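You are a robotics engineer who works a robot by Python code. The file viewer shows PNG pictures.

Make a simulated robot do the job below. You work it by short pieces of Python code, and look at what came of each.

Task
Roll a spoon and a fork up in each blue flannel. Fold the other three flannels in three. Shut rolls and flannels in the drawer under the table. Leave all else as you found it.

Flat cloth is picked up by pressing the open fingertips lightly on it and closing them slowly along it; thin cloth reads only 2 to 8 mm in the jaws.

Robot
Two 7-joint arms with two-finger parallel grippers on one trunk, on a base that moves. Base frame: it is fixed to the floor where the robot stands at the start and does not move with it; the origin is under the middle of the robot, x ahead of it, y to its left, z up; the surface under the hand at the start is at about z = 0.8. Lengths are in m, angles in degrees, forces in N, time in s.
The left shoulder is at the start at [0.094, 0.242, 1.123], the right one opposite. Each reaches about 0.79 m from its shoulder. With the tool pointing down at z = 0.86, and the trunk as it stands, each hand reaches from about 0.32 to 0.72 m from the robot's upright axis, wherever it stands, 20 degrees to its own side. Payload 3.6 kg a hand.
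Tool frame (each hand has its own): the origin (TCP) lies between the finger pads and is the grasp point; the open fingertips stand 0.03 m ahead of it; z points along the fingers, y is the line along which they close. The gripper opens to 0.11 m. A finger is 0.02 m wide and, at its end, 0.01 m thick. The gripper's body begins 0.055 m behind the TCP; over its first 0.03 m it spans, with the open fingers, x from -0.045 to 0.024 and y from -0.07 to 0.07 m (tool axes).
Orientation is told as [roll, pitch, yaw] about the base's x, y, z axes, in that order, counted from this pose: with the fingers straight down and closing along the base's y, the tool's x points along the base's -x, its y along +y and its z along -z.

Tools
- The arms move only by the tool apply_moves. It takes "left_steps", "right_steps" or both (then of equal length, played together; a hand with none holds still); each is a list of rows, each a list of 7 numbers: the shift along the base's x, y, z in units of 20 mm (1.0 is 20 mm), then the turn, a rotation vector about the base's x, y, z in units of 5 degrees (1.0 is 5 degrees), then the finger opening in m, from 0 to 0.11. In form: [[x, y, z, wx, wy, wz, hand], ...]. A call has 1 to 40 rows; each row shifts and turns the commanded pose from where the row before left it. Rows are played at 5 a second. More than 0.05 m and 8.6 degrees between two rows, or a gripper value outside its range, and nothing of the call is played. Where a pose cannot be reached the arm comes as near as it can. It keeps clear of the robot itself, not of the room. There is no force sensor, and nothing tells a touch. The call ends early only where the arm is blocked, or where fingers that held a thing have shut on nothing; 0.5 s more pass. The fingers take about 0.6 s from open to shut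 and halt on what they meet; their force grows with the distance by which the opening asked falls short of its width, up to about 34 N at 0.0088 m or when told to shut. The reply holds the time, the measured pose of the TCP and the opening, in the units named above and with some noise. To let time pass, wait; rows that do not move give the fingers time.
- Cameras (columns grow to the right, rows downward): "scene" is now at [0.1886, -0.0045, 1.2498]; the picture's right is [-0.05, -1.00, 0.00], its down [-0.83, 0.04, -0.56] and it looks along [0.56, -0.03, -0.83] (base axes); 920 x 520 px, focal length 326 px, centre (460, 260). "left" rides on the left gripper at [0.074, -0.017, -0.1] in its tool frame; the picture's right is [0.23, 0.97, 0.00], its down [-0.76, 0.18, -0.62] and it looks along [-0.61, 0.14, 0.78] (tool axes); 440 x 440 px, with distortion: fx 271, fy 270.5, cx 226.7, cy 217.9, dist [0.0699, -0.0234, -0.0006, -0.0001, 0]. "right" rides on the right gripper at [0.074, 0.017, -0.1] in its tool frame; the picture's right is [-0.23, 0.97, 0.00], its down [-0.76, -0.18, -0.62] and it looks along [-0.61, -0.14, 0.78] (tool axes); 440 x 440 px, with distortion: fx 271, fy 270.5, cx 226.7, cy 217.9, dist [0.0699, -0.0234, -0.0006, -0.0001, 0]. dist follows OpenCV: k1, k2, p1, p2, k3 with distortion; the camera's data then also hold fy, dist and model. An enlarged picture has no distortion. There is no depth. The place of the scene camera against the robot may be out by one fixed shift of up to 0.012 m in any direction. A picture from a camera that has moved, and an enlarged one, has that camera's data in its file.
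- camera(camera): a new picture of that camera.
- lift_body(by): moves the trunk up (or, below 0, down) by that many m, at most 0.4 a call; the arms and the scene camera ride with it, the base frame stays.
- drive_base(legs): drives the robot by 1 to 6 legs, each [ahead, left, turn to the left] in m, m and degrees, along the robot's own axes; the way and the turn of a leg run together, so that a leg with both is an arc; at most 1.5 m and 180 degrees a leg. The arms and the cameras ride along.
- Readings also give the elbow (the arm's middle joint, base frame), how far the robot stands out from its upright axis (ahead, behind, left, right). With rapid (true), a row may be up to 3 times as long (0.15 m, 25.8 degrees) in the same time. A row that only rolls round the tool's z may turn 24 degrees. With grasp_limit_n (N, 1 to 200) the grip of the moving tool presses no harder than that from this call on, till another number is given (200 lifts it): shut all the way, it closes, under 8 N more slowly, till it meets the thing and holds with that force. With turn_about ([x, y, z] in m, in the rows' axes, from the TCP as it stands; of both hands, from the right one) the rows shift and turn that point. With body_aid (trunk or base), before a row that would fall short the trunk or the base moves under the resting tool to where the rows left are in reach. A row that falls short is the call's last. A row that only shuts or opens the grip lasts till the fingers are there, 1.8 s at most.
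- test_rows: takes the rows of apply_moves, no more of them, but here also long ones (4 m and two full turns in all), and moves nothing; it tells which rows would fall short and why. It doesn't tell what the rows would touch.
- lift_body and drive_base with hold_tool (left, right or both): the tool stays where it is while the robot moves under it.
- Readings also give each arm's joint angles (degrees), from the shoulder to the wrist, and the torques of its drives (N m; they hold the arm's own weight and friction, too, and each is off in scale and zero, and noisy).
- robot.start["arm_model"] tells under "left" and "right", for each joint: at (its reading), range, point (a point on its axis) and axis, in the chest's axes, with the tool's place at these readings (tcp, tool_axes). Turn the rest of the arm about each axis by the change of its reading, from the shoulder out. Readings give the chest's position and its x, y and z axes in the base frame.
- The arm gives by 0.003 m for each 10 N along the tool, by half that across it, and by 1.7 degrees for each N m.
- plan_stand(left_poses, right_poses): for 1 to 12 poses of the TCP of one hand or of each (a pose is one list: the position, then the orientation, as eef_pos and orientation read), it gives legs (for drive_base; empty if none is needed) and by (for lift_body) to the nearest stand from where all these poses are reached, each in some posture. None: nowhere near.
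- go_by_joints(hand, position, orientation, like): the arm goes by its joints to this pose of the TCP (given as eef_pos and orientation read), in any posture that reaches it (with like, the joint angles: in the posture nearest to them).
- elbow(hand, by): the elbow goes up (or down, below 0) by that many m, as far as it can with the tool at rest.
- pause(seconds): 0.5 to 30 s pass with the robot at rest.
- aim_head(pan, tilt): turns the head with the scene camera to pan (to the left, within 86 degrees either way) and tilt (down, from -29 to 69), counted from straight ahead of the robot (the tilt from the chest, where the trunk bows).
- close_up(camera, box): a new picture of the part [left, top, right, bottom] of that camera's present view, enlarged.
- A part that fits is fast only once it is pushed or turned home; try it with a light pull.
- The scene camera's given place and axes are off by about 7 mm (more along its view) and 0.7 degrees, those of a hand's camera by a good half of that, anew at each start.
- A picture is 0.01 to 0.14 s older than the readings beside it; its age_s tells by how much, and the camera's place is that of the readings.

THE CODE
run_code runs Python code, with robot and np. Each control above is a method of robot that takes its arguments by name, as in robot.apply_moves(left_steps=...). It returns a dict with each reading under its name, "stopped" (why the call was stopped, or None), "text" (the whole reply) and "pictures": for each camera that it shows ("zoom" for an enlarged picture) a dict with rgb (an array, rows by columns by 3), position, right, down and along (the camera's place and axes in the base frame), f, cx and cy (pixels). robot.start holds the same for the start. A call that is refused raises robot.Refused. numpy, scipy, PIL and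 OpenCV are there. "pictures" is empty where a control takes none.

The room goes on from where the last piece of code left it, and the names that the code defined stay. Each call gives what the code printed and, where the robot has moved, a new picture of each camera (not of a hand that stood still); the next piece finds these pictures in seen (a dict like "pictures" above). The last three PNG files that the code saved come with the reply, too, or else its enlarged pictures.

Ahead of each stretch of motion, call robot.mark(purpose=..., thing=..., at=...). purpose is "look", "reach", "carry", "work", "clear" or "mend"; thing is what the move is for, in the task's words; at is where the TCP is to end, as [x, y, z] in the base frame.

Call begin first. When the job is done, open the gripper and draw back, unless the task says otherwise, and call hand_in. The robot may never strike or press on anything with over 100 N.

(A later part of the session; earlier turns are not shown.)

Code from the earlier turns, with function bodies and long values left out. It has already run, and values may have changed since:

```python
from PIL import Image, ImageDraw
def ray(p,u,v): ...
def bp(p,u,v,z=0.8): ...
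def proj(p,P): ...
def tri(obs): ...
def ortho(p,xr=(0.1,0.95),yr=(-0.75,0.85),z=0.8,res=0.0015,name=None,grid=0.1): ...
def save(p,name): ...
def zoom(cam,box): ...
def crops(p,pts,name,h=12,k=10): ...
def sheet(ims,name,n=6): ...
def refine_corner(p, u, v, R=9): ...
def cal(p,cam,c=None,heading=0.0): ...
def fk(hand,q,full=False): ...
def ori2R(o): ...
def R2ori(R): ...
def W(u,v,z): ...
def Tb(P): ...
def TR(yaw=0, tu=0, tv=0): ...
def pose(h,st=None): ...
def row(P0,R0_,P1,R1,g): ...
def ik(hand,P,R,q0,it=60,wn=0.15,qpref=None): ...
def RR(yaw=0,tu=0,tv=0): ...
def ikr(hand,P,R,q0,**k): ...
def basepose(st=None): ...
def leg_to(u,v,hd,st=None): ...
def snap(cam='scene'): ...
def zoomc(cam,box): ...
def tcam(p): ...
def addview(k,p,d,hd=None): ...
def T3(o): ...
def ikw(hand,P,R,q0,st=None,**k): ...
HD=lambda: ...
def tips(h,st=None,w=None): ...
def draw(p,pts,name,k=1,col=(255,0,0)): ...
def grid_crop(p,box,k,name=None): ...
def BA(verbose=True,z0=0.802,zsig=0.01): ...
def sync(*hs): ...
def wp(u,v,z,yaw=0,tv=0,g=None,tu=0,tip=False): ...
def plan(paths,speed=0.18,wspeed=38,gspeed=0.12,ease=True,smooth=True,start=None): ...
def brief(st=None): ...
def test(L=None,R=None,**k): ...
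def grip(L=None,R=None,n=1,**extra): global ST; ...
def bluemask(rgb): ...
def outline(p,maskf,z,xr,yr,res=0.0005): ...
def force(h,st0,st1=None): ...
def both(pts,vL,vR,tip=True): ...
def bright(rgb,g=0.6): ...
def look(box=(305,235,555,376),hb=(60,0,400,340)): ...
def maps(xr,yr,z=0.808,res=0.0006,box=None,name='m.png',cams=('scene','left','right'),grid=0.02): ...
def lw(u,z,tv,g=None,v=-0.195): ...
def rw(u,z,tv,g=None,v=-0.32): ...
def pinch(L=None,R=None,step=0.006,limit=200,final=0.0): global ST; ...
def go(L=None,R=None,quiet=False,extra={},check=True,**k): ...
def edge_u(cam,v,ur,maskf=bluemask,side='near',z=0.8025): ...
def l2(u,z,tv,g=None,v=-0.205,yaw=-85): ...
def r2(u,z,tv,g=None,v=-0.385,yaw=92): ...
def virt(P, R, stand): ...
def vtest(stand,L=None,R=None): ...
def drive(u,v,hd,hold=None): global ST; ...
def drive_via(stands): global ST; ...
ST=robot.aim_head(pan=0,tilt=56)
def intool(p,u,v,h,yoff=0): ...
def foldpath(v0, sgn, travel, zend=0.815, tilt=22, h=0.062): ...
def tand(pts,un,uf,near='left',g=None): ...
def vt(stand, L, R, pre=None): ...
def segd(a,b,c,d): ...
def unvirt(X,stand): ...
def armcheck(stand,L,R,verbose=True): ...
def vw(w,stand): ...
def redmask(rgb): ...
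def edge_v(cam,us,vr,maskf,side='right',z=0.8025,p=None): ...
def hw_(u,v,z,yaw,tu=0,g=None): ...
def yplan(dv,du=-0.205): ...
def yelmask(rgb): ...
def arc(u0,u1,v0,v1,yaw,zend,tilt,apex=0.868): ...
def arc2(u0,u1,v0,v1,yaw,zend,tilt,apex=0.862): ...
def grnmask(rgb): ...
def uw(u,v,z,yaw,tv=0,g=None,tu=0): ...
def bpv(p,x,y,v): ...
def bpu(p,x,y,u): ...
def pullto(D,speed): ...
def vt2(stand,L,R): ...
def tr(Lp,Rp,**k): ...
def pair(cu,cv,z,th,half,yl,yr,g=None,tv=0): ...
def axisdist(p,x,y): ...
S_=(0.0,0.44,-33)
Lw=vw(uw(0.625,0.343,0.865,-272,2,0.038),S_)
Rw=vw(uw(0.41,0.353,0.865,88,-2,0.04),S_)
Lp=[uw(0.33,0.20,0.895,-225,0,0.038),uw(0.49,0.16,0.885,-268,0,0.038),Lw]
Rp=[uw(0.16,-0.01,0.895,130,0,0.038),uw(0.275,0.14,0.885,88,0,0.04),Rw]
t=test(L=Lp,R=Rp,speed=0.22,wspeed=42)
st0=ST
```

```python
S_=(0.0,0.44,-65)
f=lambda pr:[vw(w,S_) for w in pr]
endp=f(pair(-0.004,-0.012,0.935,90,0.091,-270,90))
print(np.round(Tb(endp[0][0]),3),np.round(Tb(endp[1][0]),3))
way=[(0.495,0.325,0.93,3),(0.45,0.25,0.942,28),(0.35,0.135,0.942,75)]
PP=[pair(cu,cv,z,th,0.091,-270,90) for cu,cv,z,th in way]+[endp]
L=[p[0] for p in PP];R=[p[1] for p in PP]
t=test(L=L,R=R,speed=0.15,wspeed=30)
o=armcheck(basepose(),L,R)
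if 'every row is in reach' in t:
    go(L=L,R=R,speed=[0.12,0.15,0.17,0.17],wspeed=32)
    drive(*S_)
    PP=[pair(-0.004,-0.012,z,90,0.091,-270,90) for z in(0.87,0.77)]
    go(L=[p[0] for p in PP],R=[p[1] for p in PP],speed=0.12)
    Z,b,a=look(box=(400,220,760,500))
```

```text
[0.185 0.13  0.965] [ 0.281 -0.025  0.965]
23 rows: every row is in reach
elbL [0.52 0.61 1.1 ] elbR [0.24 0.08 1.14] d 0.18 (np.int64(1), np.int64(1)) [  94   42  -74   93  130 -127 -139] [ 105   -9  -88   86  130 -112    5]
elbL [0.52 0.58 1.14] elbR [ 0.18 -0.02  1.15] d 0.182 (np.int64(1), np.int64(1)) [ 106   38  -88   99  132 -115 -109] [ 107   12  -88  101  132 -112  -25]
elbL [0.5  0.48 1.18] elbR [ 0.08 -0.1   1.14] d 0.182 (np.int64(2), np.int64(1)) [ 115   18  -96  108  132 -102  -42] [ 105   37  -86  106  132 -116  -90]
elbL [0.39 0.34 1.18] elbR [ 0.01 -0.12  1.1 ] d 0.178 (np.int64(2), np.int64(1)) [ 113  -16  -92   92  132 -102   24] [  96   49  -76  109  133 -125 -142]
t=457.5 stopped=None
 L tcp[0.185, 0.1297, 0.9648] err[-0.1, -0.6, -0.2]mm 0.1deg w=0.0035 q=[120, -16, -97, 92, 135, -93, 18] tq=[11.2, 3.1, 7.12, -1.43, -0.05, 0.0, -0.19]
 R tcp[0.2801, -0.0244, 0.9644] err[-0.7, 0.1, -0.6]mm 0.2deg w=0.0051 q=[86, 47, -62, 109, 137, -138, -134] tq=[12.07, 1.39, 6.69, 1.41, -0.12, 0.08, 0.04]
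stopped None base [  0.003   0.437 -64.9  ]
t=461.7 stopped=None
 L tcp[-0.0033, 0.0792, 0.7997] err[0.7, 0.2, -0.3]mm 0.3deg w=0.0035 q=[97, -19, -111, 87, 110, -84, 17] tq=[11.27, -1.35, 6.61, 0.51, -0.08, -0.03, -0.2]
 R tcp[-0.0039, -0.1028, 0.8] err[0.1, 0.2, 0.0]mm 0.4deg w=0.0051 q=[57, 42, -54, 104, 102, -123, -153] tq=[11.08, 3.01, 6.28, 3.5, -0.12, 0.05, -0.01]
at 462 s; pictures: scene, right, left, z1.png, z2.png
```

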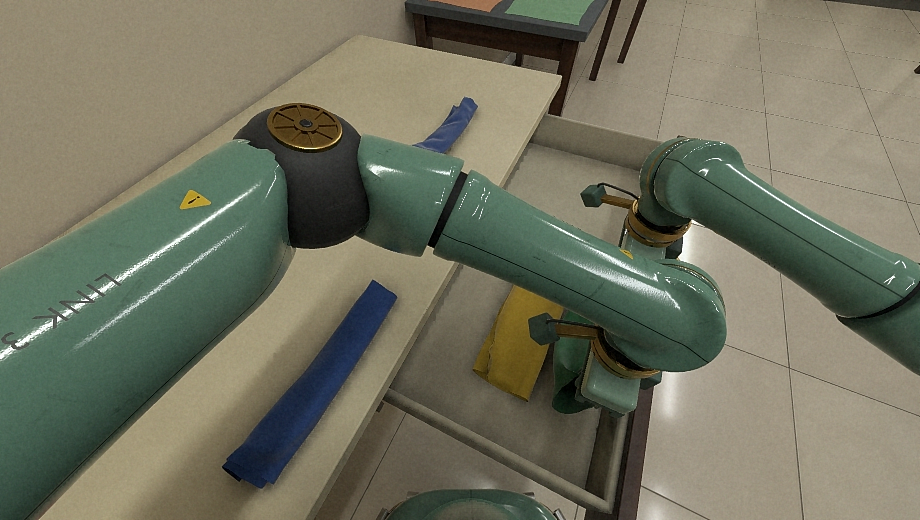

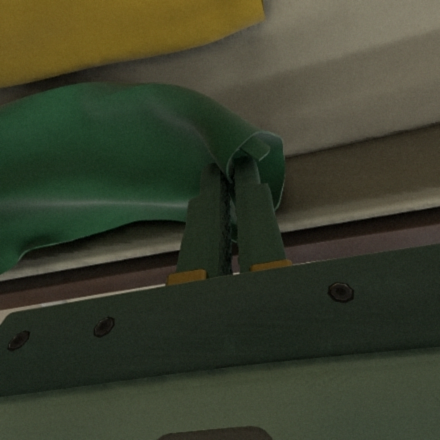

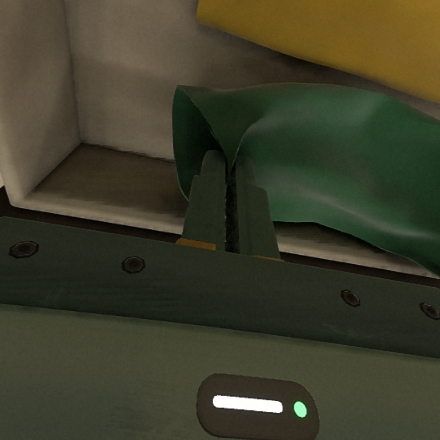

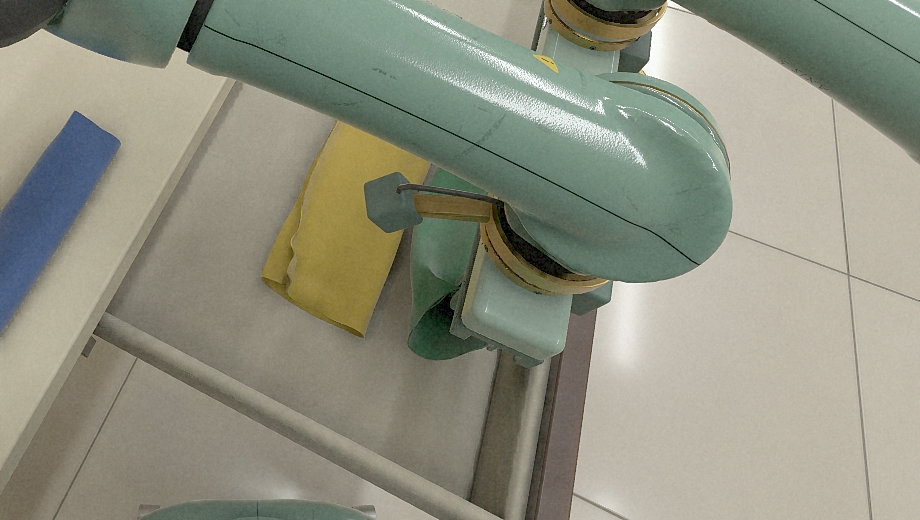

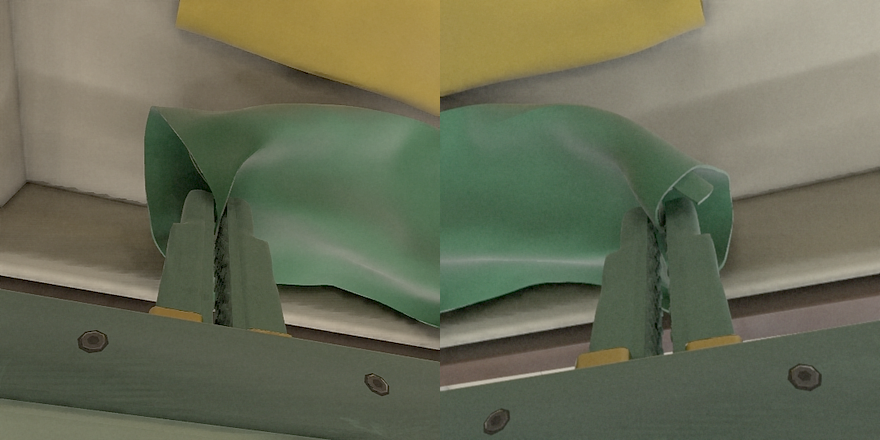

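```python
print('L floor line',[np.round(Tb(bp(b,*uv,0.665)),4)[:2] for uv in((27,181),(140,204))],'rim',[np.round(Tb(bp(b,*uv,0.755)),4)[:2] for uv in((0,243),(150,272))],'yellow',[np.round(Tb(bp(b,*uv,0.67)),4)[:2] for uv in((177,29),(440,110))])
print('R floor line',[np.round(Tb(bp(a,uv[0]-440,uv[1],0.665)),4)[:2] for uv in((735,200),(878,170))],'rim',[np.round(Tb(bp(a,uv[0]-440,uv[1],0.755)),4)[:2] for uv in((740,278),(878,250))],'yellow',[np.round(Tb(bp(a,uv[0]-440,uv[1],0.67)),4)[:2] for uv in((703,28),(442,92))])
for z in(0.72,0.74): print(z,'green sides',[np.round(Tb(bp(b,*uv,z)),4)[:2] for uv in((320,104),(330,287),(438,325))],[np.round(Tb(bp(a,uv[0]-440,uv[1],z)),4)[:2] for uv in((560,104),(580,284),(442,312))])
```

```text
L floor line [array([-0.067,  0.198]), array([-0.066,  0.12 ])] rim [array([-0.053,  0.174]), array([-0.054,  0.102])] yellow [array([0.043, 0.111]), array([ 0.041, -0.049])]
R floor line [array([-0.056, -0.146]), array([-0.055, -0.239])] rim [array([-0.051, -0.134]), array([-0.049, -0.198])] yellow [array([ 0.047, -0.138]), array([0.051, 0.011])]
0.72 green sides [array([0.035, 0.038]), array([-0.067, -0.014]), array([-0.083, -0.106])] [array([ 0.038, -0.067]), array([-0.063, -0.039]), array([-0.065,  0.061])]
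0.74 green sides [array([0.038, 0.044]), array([-0.053, -0.002]), array([-0.066, -0.084])] [array([ 0.041, -0.073]), array([-0.048, -0.048]), array([-0.05 ,  0.041])]
at 462 s; pictures: none, as the robot has not moved
```

```python
PP=[pair(u,-0.012,z,90,h,-270,90) for u,z,h in((0.004,0.755,0.091),(0.003,0.725,0.092),(0.001,0.692,0.094))]
st0=ST
go(L=[p[0] for p in PP],R=[p[1] for p in PP],speed=0.06)
print(force('left',st0),force('right',st0))
Z,b,a=look(box=(440,220,720,480))
```

```text
t=463.7 stopped=None
 L tcp[0.0016, 0.0817, 0.7227] err[0.6, -0.3, 0.7]mm 0.5deg w=0.0035 q=[81, -18, -112, 80, 97, -85, 14] tq=[11.61, -4.14, 6.46, 1.88, -0.1, -0.13, -0.15]
 R tcp[0.0016, -0.1061, 0.7216] err[0.6, -0.1, -0.4]mm 0.1deg w=0.0051 q=[48, 36, -51, 94, 86, -113, -165] tq=[11.2, 2.85, 5.03, 4.39, -0.07, 0.02, 0.06]
[-0.  -0.9 -2.4] [ 0.3 -1.   0. ]
at 464 s; pictures: scene, right, left, z1.png, z2.png
```

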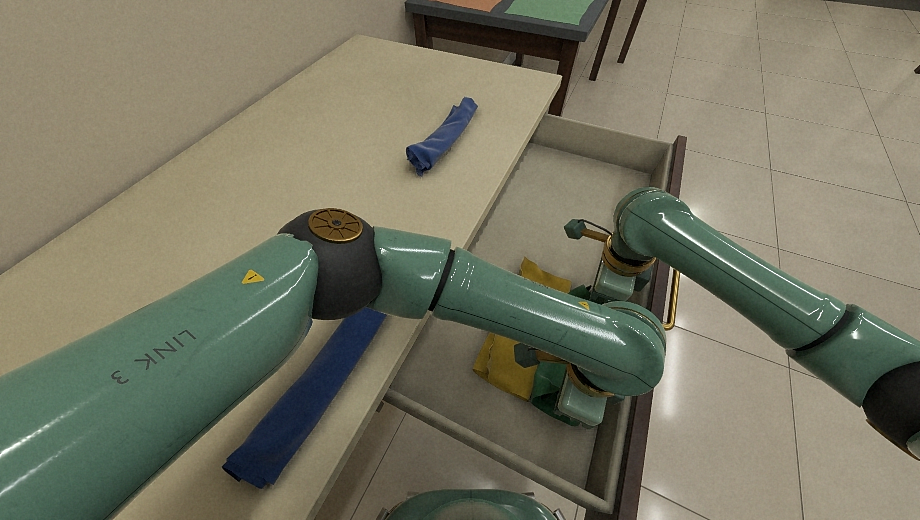

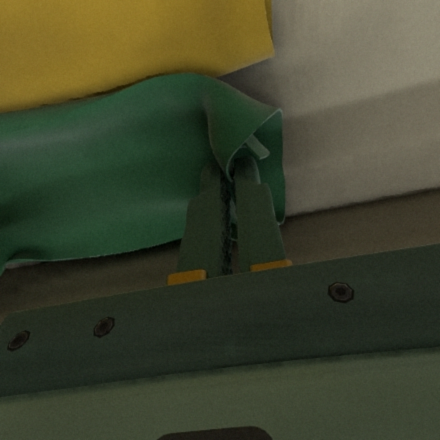

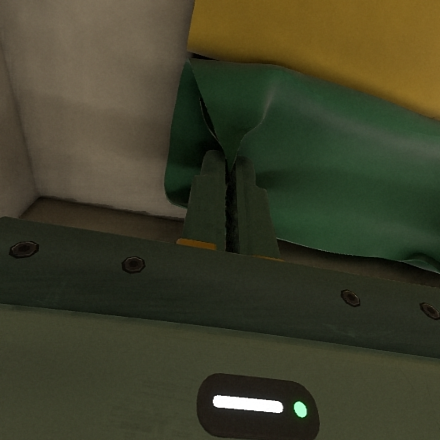

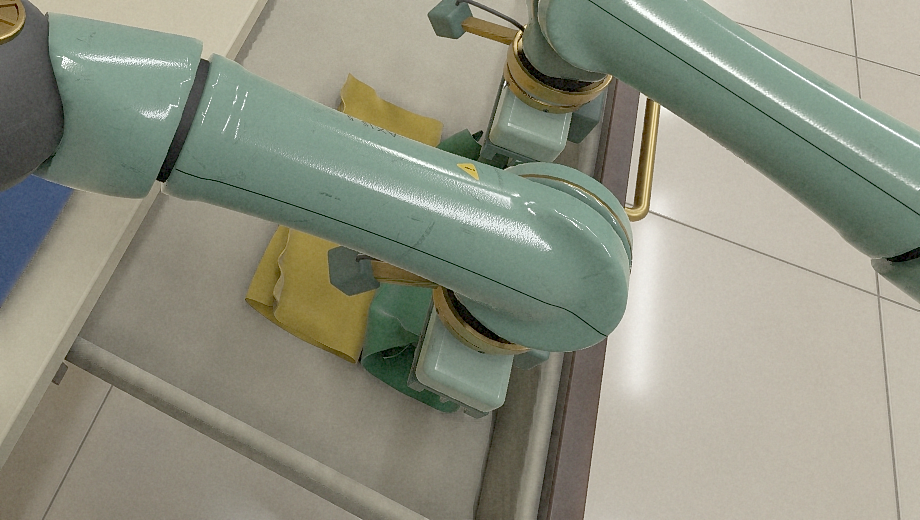

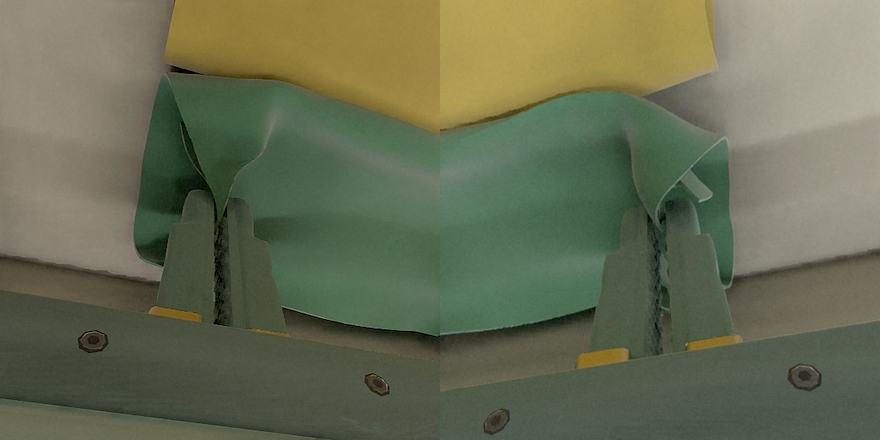

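```python
st0=ST
PP=pair(0.007,-0.012,0.674,90,0.096,-270,90)
go(L=[PP[0]],R=[PP[1]],speed=0.035,quiet=True);print(force('left',st0),force('right',st0));brief()
robot.mark(purpose='clear',thing='green flannel',at=W(0.007,-0.012,0.78).tolist())
PP=pair(0.007,-0.012,0.673,90,0.107,-270,90,g=0.026)
go(L=[PP[0]],R=[PP[1]],speed=0.04,gspeed=0.05)
Z,b,a=look(box=(440,220,720,480))
```

```text
[ 0.8 -0.4  2.1] [-0.3 -0.5  2. ]
t=465.0 stopped=None
 L tcp[0.0076, 0.0841, 0.7045] err[0.6, 0.1, 0.5]mm 0.2deg w=0.0035 q=[79, -17, -113, 78, 95, -84, 12] tq=[10.62, -5.3, 6.03, 1.53, 0.04, -0.04, -0.18]
 R tcp[0.0076, -0.1084, 0.7049] err[0.6, -0.4, 0.9]mm 0.1deg w=0.0053 q=[47, 34, -52, 91, 83, -110, -168] tq=[9.84, 2.7, 4.56, 4.33, 0.03, 0.1, -0.04]
t=466.3 stopped=None
 L tcp[0.0079, 0.0946, 0.7035] err[0.9, -0.4, 0.5]mm 0.4deg w=0.0265 q=[79, -17, -114, 81, 94, -84, 15] tq=[10.42, -5.11, 6.34, 1.6, 0.01, -0.01, -0.19]
 R tcp[0.0078, -0.1191, 0.7026] err[0.8, -0.1, -0.4]mm 0.2deg w=0.0262 q=[48, 33, -51, 88, 83, -110, -170] tq=[12.04, 2.09, 5.22, 4.23, -0.02, 0.0, -0.01]
at 466 s; pictures: scene, right, left, z1.png, z2.png
```

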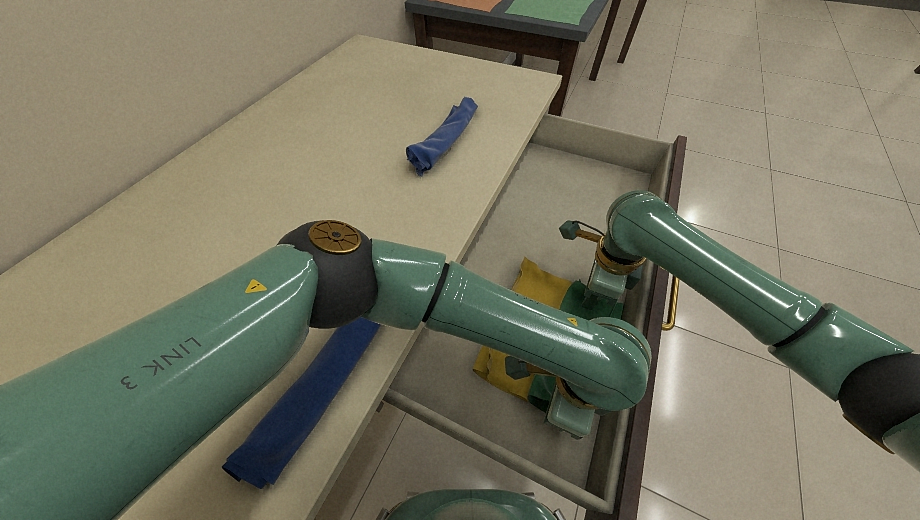

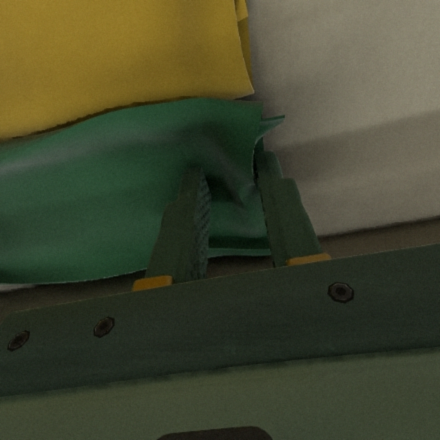

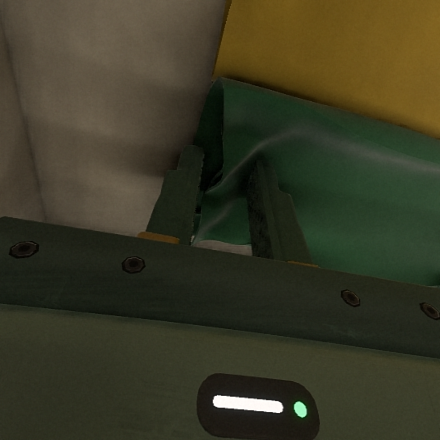

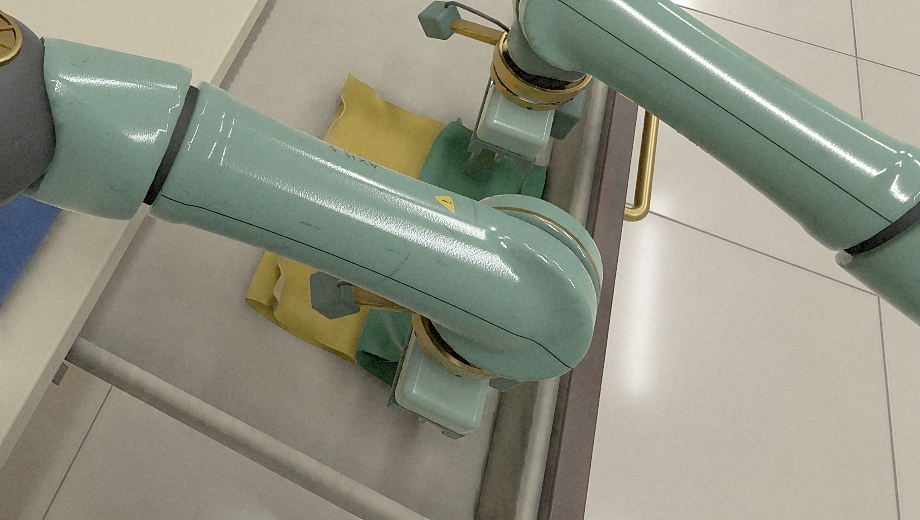

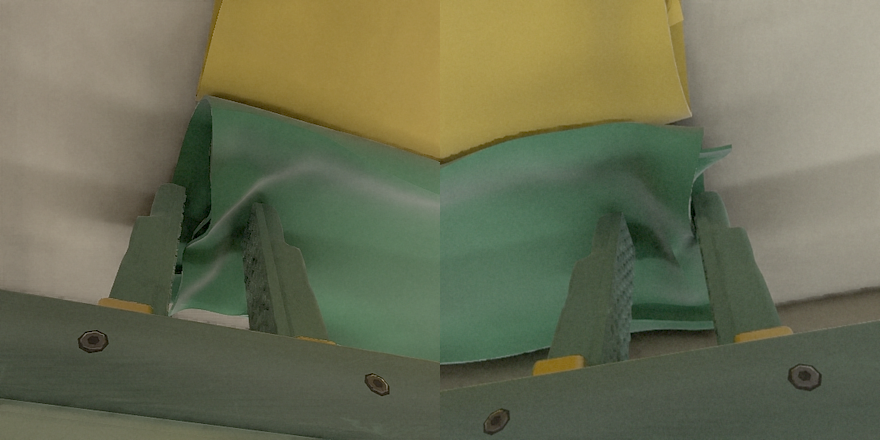

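```python
L=[uw(0.007,0.112,0.675,-180,0,0.022),uw(0.008,0.116,0.70,-180,0,0.022),uw(0.015,0.118,0.79,-180,0,0.026),uw(0.10,0.17,0.86,-170,0,0.03)]
R=[uw(0.007,-0.144,0.675,180,0,0.024),uw(0.008,-0.15,0.70,180,0,0.024),uw(0.012,-0.15,0.79,178,0,0.026),uw(0.03,-0.14,0.86,168,0,0.03)]
go(L=L,R=R,speed=[0.05,0.08,0.18,0.2])
Z=zoomc('scene',(450,230,680,460));Image.fromarray(bright(Z['rgb'])).save('z1.png')
a=zoomc('right',(0,0,320,320));b=zoomc('left',(140,0,440,300));Image.fromarray(bright(np.hstack([b['rgb'],a['rgb']]),0.5)).save('z2.png')
maps((-0.09,0.19),(-0.18,0.16),z=0.675,res=0.0008)
```

```text
Traceback (most recent call last):
  File "code214", line 3, in <module>
    go(L=L,R=R,speed=[0.05,0.08,0.18,0.2])
    ~~^^^^^^^^^^^^^^^^^^^^^^^^^^^^^^^^^^^^
  File "code59", line 7, in go
    if 'every row is in reach' not in t: raise RuntimeError(t)
                                         ^^^^^^^^^^^^^^^^^^^^^
RuntimeError: right hand would fall short: row 3 (row 3: joint 7 at its end (1 is at the shoulder); short by 0.006 m and 0.0 degrees; another posture of the arm reaches the last pose; with body_aid the robot looks for a place from which the rows are in reach)
at 466 s; pictures: scene
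```

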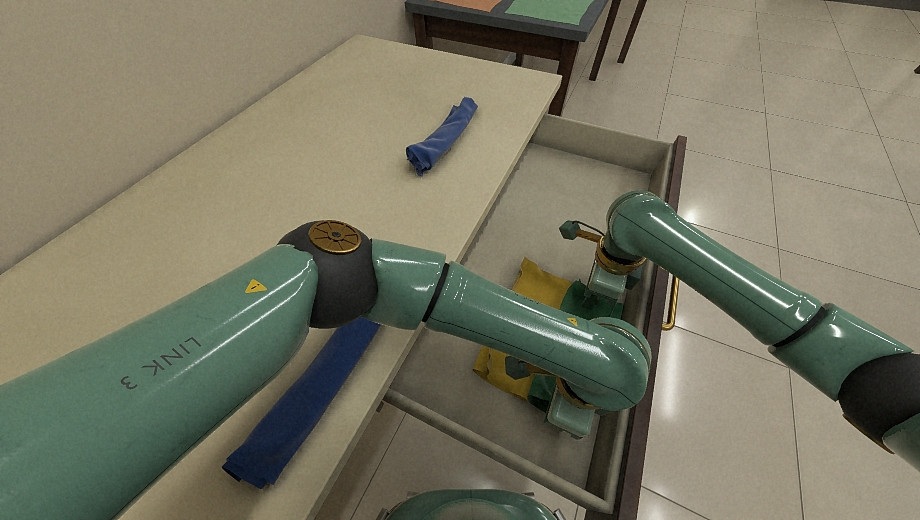

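```python
R=[uw(0.007,-0.144,0.675,173,0,0.024),uw(0.008,-0.15,0.70,172,0,0.024),uw(0.012,-0.15,0.79,170,0,0.026),uw(0.03,-0.14,0.86,162,0,0.03)]
go(L=L,R=R,speed=[0.05,0.08,0.18,0.2])
Z=zoomc('scene',(450,230,680,460));Image.fromarray(bright(Z['rgb'])).save('z1.png')
a=zoomc('right',(0,0,320,320));b=zoomc('left',(140,0,440,300));Image.fromarray(bright(np.hstack([b['rgb'],a['rgb']]),0.5)).save('z2.png')
maps((-0.09,0.19),(-0.18,0.16),z=0.675,res=0.0008)
```

```text
t=469.0 stopped=None
 L tcp[0.1008, 0.17, 0.8898] err[0.8, 0.0, -0.2]mm 0.4deg w=0.0294 q=[108, 3, -103, 126, 114, -90, 44] tq=[11.59, -0.23, 6.14, 0.01, 0.07, -0.19, -0.19]
 R tcp[0.0305, -0.1407, 0.8902] err[0.5, -0.7, 0.2]mm 0.1deg w=0.0292 q=[74, 38, -58, 96, 119, -134, -128] tq=[13.54, 0.98, 6.18, 2.08, 0.06, 0.02, -0.02]
at 469 s; pictures: scene, right, left, z1.png, z2.png, m.png
```

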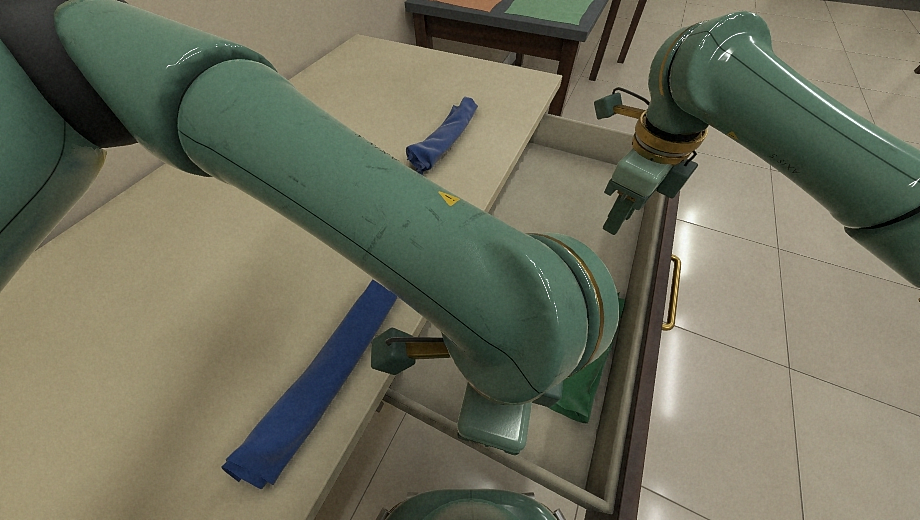

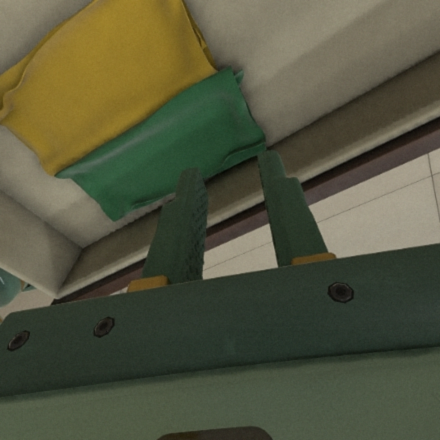

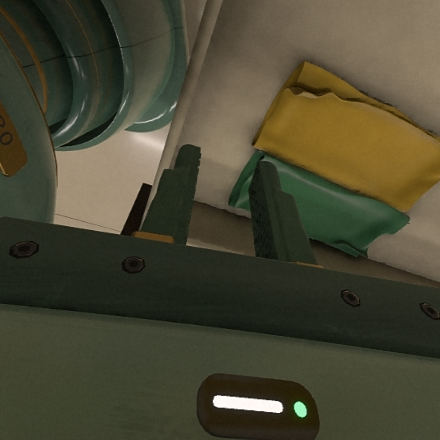

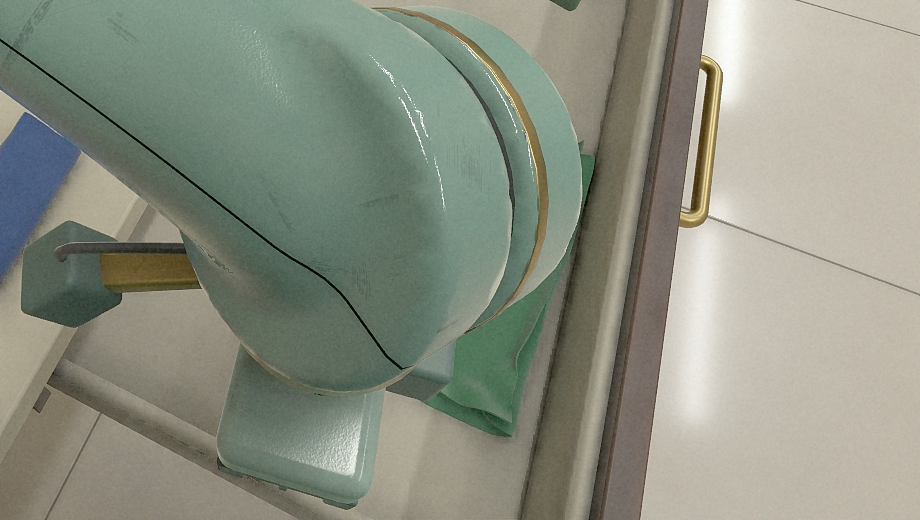

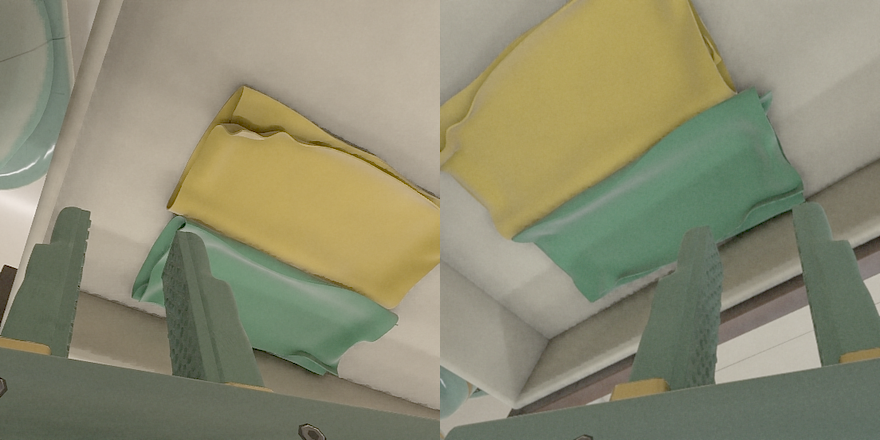

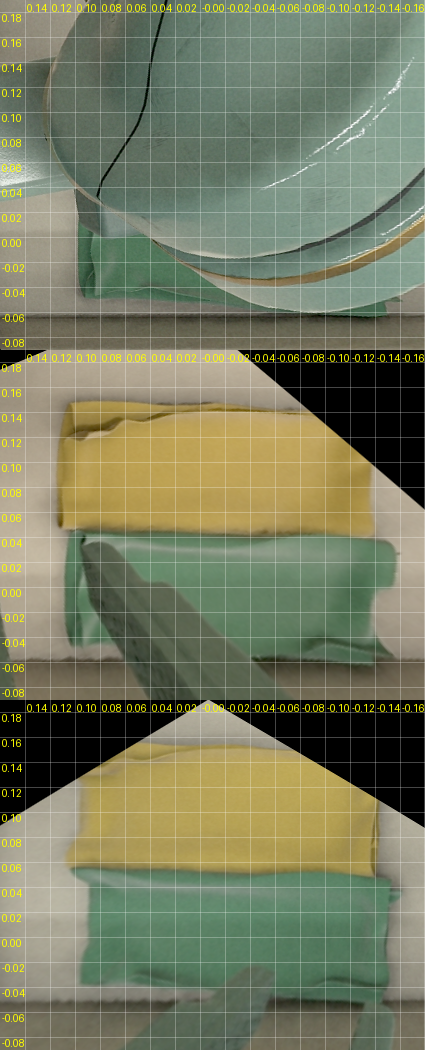

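```python
print(ST['text'])
p=snap();Image.fromarray(p['rgb']).save('s.png')
```

```text
t: 469.0
left_eef_pos: [0.0707, 0.1846, 0.8898]
left_orientation: [0.3, -0.2, -160.3]
left_grip_width: 0.0294
left_joint angles: [108.5, 3.3, -103.0, 125.6, 114.4, -90.5, 43.6]
left_joint torques: [11.59, -0.23, 6.14, 0.01, 0.07, -0.19, -0.19]
left_elbow: [0.348, 0.2301, 1.151]
right_eef_pos: [0.0538, -0.1335, 0.8902]
right_orientation: [0.1, 0.1, 171.7]
right_grip_width: 0.0292
right_joint angles: [74.1, 37.7, -57.7, 96.3, 118.6, -133.8, -127.9]
right_joint torques: [13.54, 0.98, 6.18, 2.08, 0.06, 0.02, -0.02]
right_elbow: [-0.2221, -0.077, 1.0131]
left joints allow a turn about the tool's z of: [220.0, -40.0]
right joints allow a turn about the tool's z of: [320.0, -60.0]
trunk travel left (down, up): [-0.239, 0.524]
robot x, y, heading: [-0.0704, 0.4309, -55.2]
stands out: [0.62, 0.31, 0.31, 0.49]
chest position: [-0.0305, 0.3697, 1.1259]
chest axes: [[0.5582, -0.8032, -0.2083], [0.8212, 0.5707, 0.0002], [0.1187, -0.1711, 0.9781]]
head pan, tilt: [0.1, 56.0]
at 469 s; pictures: s.png
```

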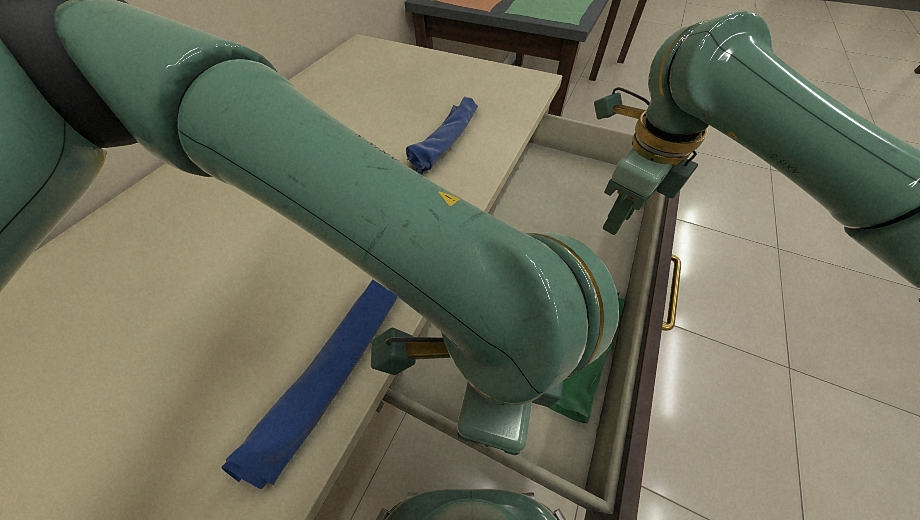

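```python
Lp=[uw(0.305,0.583,0.85,-90),uw(0.305,0.583,0.80,-90),uw(0.325,0.583,0.94,-90)]
for yr in (270,90):
    Rp=[uw(0.53,0.583,0.86,(250 if yr==270 else 170)),uw(0.53,0.583,0.80,yr),uw(0.51,0.583,0.94,yr)]
    for stand in [(-0.02,0.44,30),(-0.02,0.44,38)]:
        print(yr);vt2(stand,Lp,Rp);armcheck(stand,Lp,Rp)
```

```text
270
[-0.02  0.44 30.  ] every row is in reach
elbL [0.21 0.85 1.11] elbR [0.49 0.3  1.05] d 0.222 (np.int64(1), np.int64(1)) [101   6 -99 112 116 -98  16] [  86   30  -74   90  117 -120 -122]
elbL [0.2  0.85 1.06] elbR [0.47 0.3  1.  ] d 0.22 (np.int64(1), np.int64(1)) [  92    6 -100  109  107 -100   16] [  75   28  -68   87  106 -119 -147]
elbL [0.21 0.85 1.17] elbR [0.49 0.3  1.11] d 0.185 (np.int64(1), np.int64(1)) [ 111    5  -91  107  132 -105   15] [  99   31  -79   94  131 -124 -134]
270
[-0.02  0.44 38.  ] every row is in reach
elbL [0.18 0.84 1.1 ] elbR [0.51 0.3  1.05] d 0.224 (np.int64(1), np.int64(1)) [  99   -3  -97  104  117 -101   11] [  83   44  -72  100  118 -120 -118]
elbL [0.17 0.84 1.05] elbR [0.49 0.3  1.01] d 0.223 (np.int64(1), np.int64(1)) [  90   -3  -98  101  108 -103   10] [  72   41  -66   97  107 -117 -143]
elbL [0.18 0.83 1.16] elbR [0.52 0.3  1.12] d 0.185 (np.int64(1), np.int64(1)) [ 109   -4  -89   99  132 -108   10] [ 100   45  -80  104  132 -122 -131]
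90
[-0.02  0.44 30.  ] every row is in reach
elbL [0.21 0.85 1.11] elbR [0.49 0.3  1.07] d 0.223 (np.int64(1), np.int64(1)) [101   6 -99 112 116 -98  16] [  90   31  -81   90  118 -114  -45]
elbL [0.2  0.85 1.06] elbR [0.49 0.3  1.06] d 0.223 (np.int64(1), np.int64(1)) [  92    6 -100  109  107 -100   16] [  89   30  -90   87  110 -100   28]
elbL [0.21 0.85 1.17] elbR [0.49 0.29 1.15] d 0.185 (np.int64(1), np.int64(1)) [ 111    5  -91  107  132 -105   15] [ 107   32  -91   94  131 -112   39]
90
[-0.02  0.44 38.  ] every row is in reach
elbL [0.18 0.84 1.1 ] elbR [0.51 0.29 1.07] d 0.225 (np.int64(1), np.int64(1)) [  99   -3  -97  104  117 -101   11] [  88   45  -79  100  118 -113  -41]
elbL [0.17 0.84 1.05] elbR [0.51 0.3  1.06] d 0.224 (np.int64(1), np.int64(1)) [  90   -3  -98  101  108 -103   10] [  87   44  -88   97  109 -100   32]
elbL [0.18 0.83 1.16] elbR [0.51 0.29 1.15] d 0.185 (np.int64(1), np.int64(1)) [ 109   -4  -89   99  132 -108   10] [ 108   45  -92  104  132 -112   43]
at 469 s; pictures: scene
```

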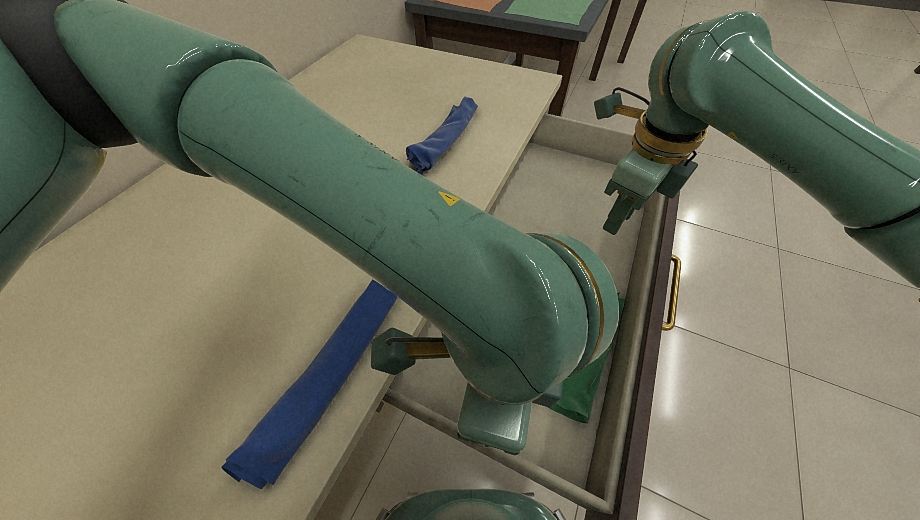

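```python
for stand in [(-0.32,-0.30,0)]:
    l,r=pair(0.115,-0.31,0.94,90,0.091,-270,90);l2,r2=pair(0.115,-0.31,0.674,90,0.107,-270,90)
    vt2(stand,[l,l2],[r,r2]);armcheck(stand,[l,l2],[r,r2])
robot.mark(purpose='reach',thing='red flannel',at=W(0.305,0.583,0.83).tolist())
drive(-0.02,0.44,30);brief()
maps((0.24,0.60),(0.46,0.72),z=0.808,res=0.0007)
```

```text
[-0.32 -0.3   0.  ] every row is in reach
elbL [0.06 0.06 1.16] elbR [ 0.05 -0.68  1.15] d 0.182 (np.int64(1), np.int64(1)) [ 109   29  -90  113  132 -110  -60] [ 107   32  -88  115  132 -112  -60]
elbL [0.02 0.06 0.97] elbR [ 0.01 -0.68  0.96] d 0.214 (np.int64(1), np.int64(1)) [ 70  28 -92  99  87 -93 -77] [ 68  30 -90 100  86 -94 -79]
stopped None base [-0.021  0.443 30.5  ]
t=473.4 stopped=None
 L tcp[0.234, 0.5673, 0.89] err[0.0, 0.0, 0.0]mm 0.0deg w=0.0294 q=[108, 3, -103, 125, 115, -91, 44] tq=[11.57, -0.37, 6.27, 0.02, 0.04, -0.12, -0.16]
 R tcp[0.5498, 0.5279, 0.8895] err[0.0, 0.0, 0.0]mm 0.0deg w=0.0292 q=[74, 38, -58, 96, 118, -134, -128] tq=[13.32, 2.03, 6.57, 2.7, -0.1, 0.07, -0.04]
at 473 s; pictures: scene, right, left, m.png
```

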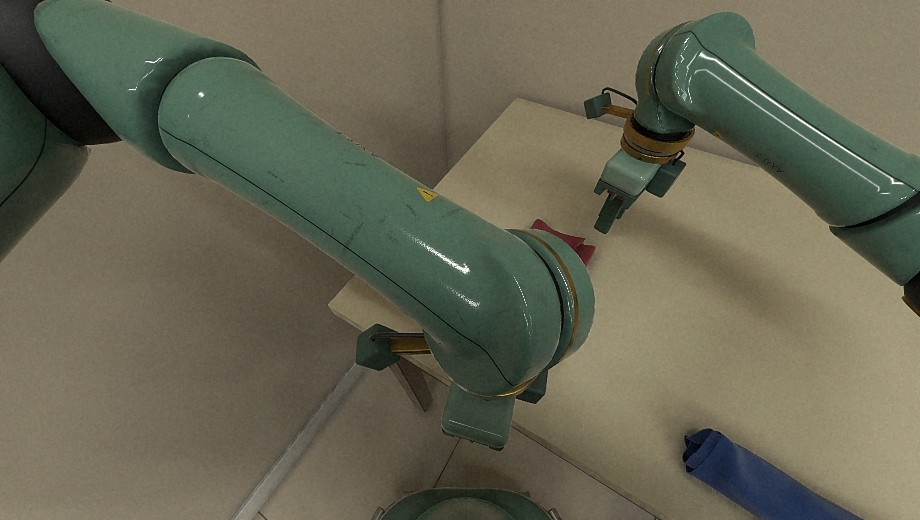

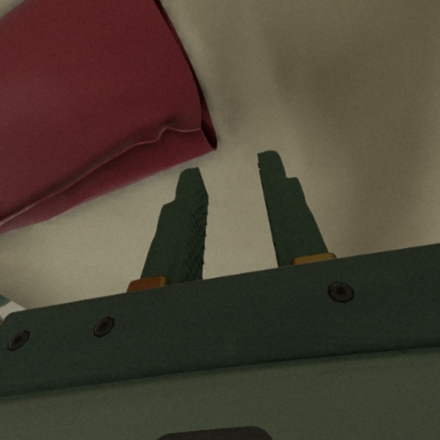

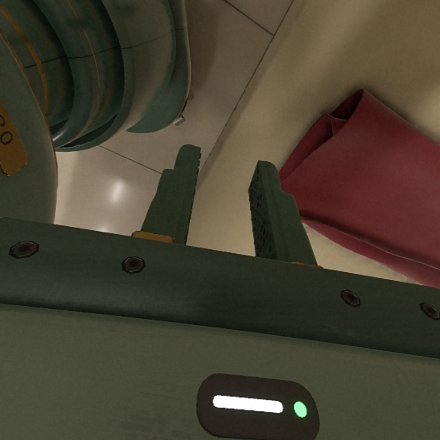

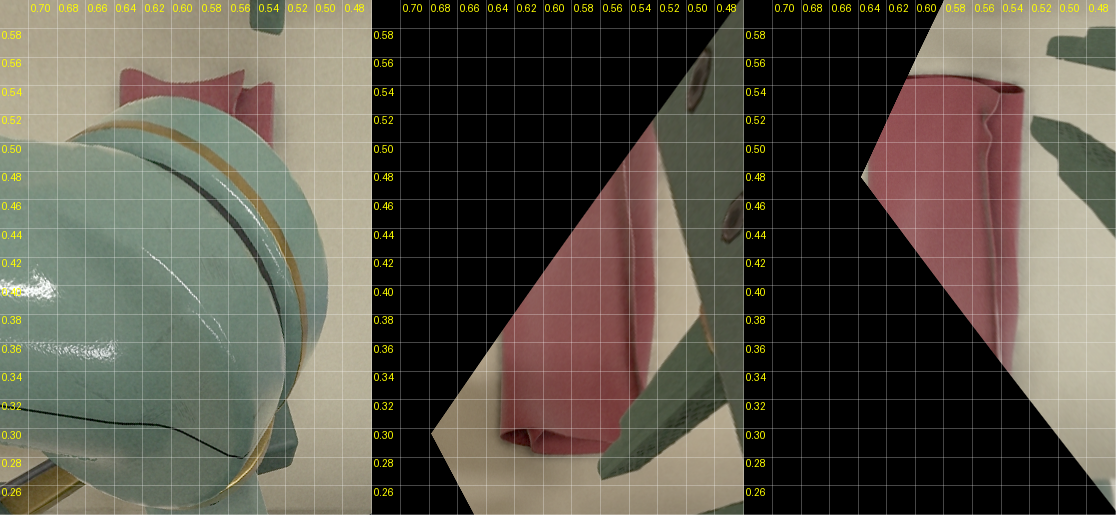

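```python
robot.mark(purpose='reach',thing='red flannel',at=W(0.30,0.585,0.83).tolist())
go(L=[uw(0.304,0.585,0.838,-90,-2.2,0.038)],R=[uw(0.527,0.585,0.838,270,2.2,0.038)])
maps((0.24,0.60),(0.48,0.70),z=0.805,res=0.0005,cams=('left','right'))
for v in (0.57,0.585,0.60): print(v,edge_u('left',v,(0.26,0.34),redmask,'near'),edge_u('right',v,(0.50,0.58),redmask,'far'))
a=zoomc('right',(60,0,400,340));b=zoomc('left',(60,0,400,340));Image.fromarray(bright(np.hstack([b['rgb'],a['rgb']]))).save('z2.png')
```

```text
t=474.7 stopped=None
 L tcp[0.3023, 0.5853, 0.8678] err[-0.5, 0.3, -0.2]mm 0.2deg w=0.0363 q=[102, 4, -102, 113, 111, -94, 16] tq=[13.23, -0.86, 6.66, 0.59, -0.12, -0.05, -0.11]
 R tcp[0.5283, 0.5843, 0.8679] err[0.2, -0.7, -0.1]mm 0.2deg w=0.0363 q=[73, 27, -58, 89, 115, -134, -138] tq=[14.57, 0.23, 5.79, 3.16, 0.07, -0.08, -0.02]
0.57 [np.float64(0.2854), np.float64(0.2857), np.float64(0.2863)] [np.float64(0.5455), np.float64(0.544), np.float64(0.544)]
0.585 [np.float64(0.2854), np.float64(0.2854), np.float64(0.2857)] [np.float64(0.5455), np.float64(0.5458), np.float64(0.5446)]
0.6 [np.float64(0.2923), np.float64(0.2857), np.float64(0.2854)] [np.float64(0.5449), np.float64(0.5455), np.float64(0.5455)]
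at 475 s; pictures: scene, right, left, m.png, z2.png
```

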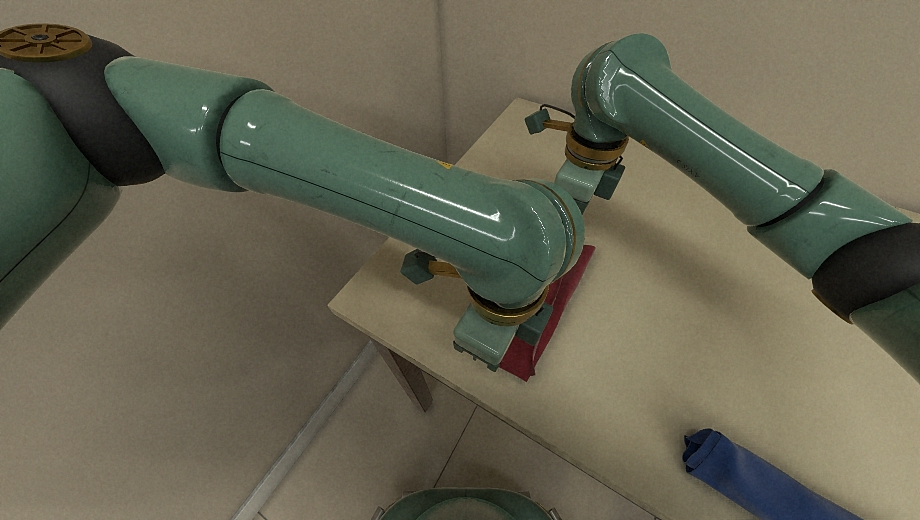

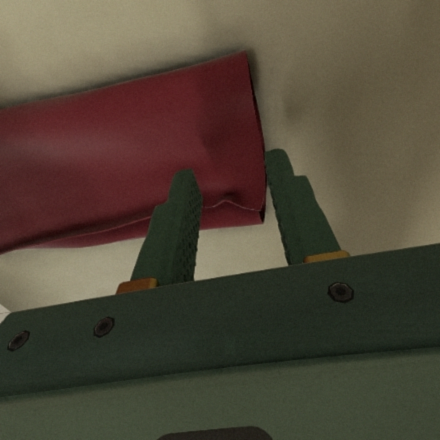

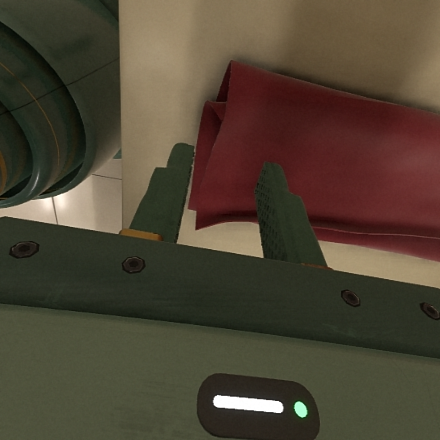

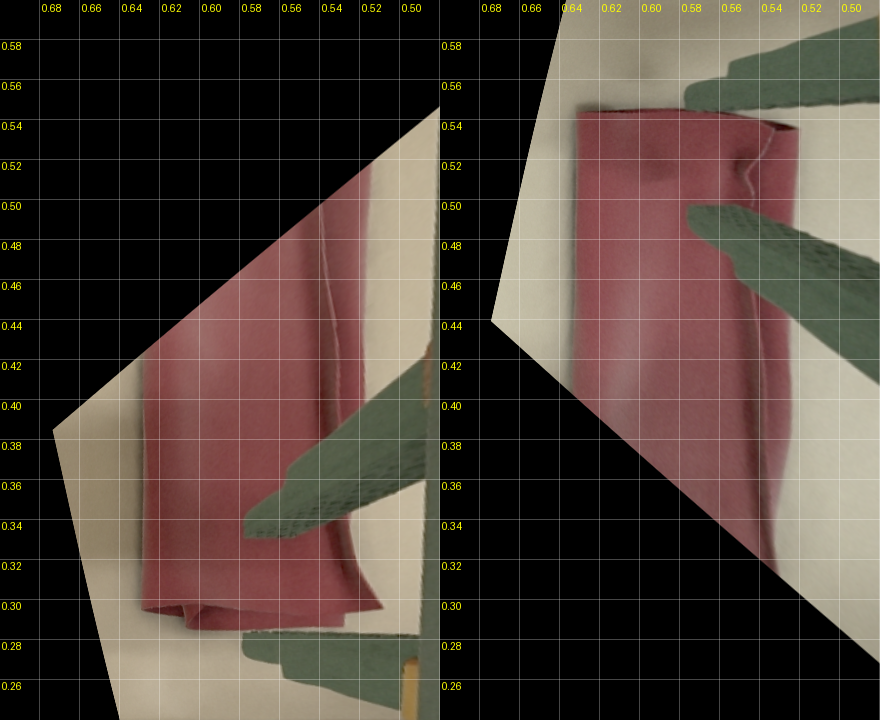

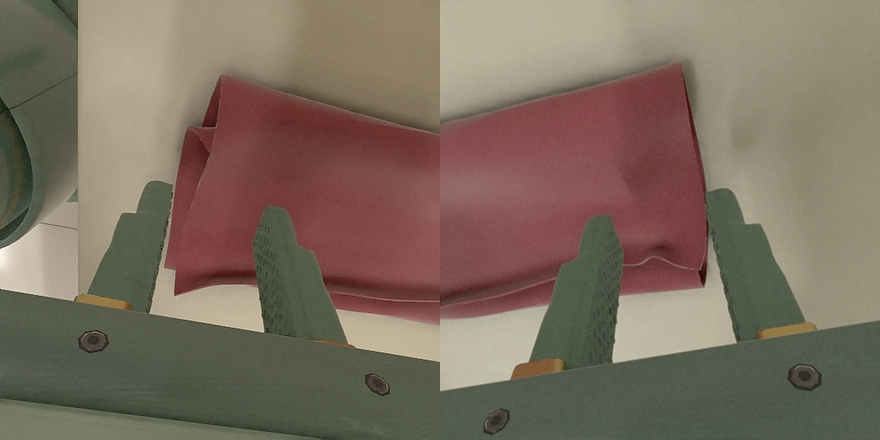

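```python
go(L=[uw(0.3005,0.581,0.815,-90,-2.2,0.038),uw(0.3005,0.581,0.80,-90,-2.2,0.038)],R=[uw(0.5305,0.581,0.815,270,2.2,0.038),uw(0.5305,0.581,0.80,270,2.2,0.038)],speed=[0.1,0.04])
pinch(L=(0.015,0,0),R=(-0.015,0,0),step=0.007)
a=zoomc('right',(60,0,400,340));b=zoomc('left',(60,0,400,340));Image.fromarray(bright(np.hstack([b['rgb'],a['rgb']]))).save('z2.png')
```

```text
t=476.2 stopped=None
 L tcp[0.2994, 0.581, 0.8322] err[0.0, -0.0, 2.2]mm 0.3deg w=0.0363 q=[98, 4, -105, 111, 105, -92, 16] tq=[10.67, -0.58, 5.08, 0.25, -0.11, -0.01, -0.2]
 R tcp[0.5316, 0.581, 0.8318] err[-0.1, 0.0, 1.8]mm 0.1deg w=0.0391 q=[68, 26, -56, 86, 107, -130, -144] tq=[12.37, 0.31, 4.77, 3.12, 0.03, 0.06, 0.03]
t=477.8 stopped=None
 L tcp[0.3144, 0.5798, 0.8337] err[0.0, -1.2, 3.7]mm 0.2deg w=0.003 q=[97, 3, -104, 108, 106, -92, 13] tq=[10.67, -0.23, 4.52, -0.23, -0.37, -0.14, -0.19]
 R tcp[0.5168, 0.5808, 0.8326] err[0.1, -0.2, 2.6]mm 0.2deg w=0.0037 q=[67, 27, -57, 90, 108, -130, -141] tq=[11.24, 0.79, 4.46, 3.07, 0.11, 0.13, 0.03]
at 478 s; pictures: scene, right, left, z2.png
```

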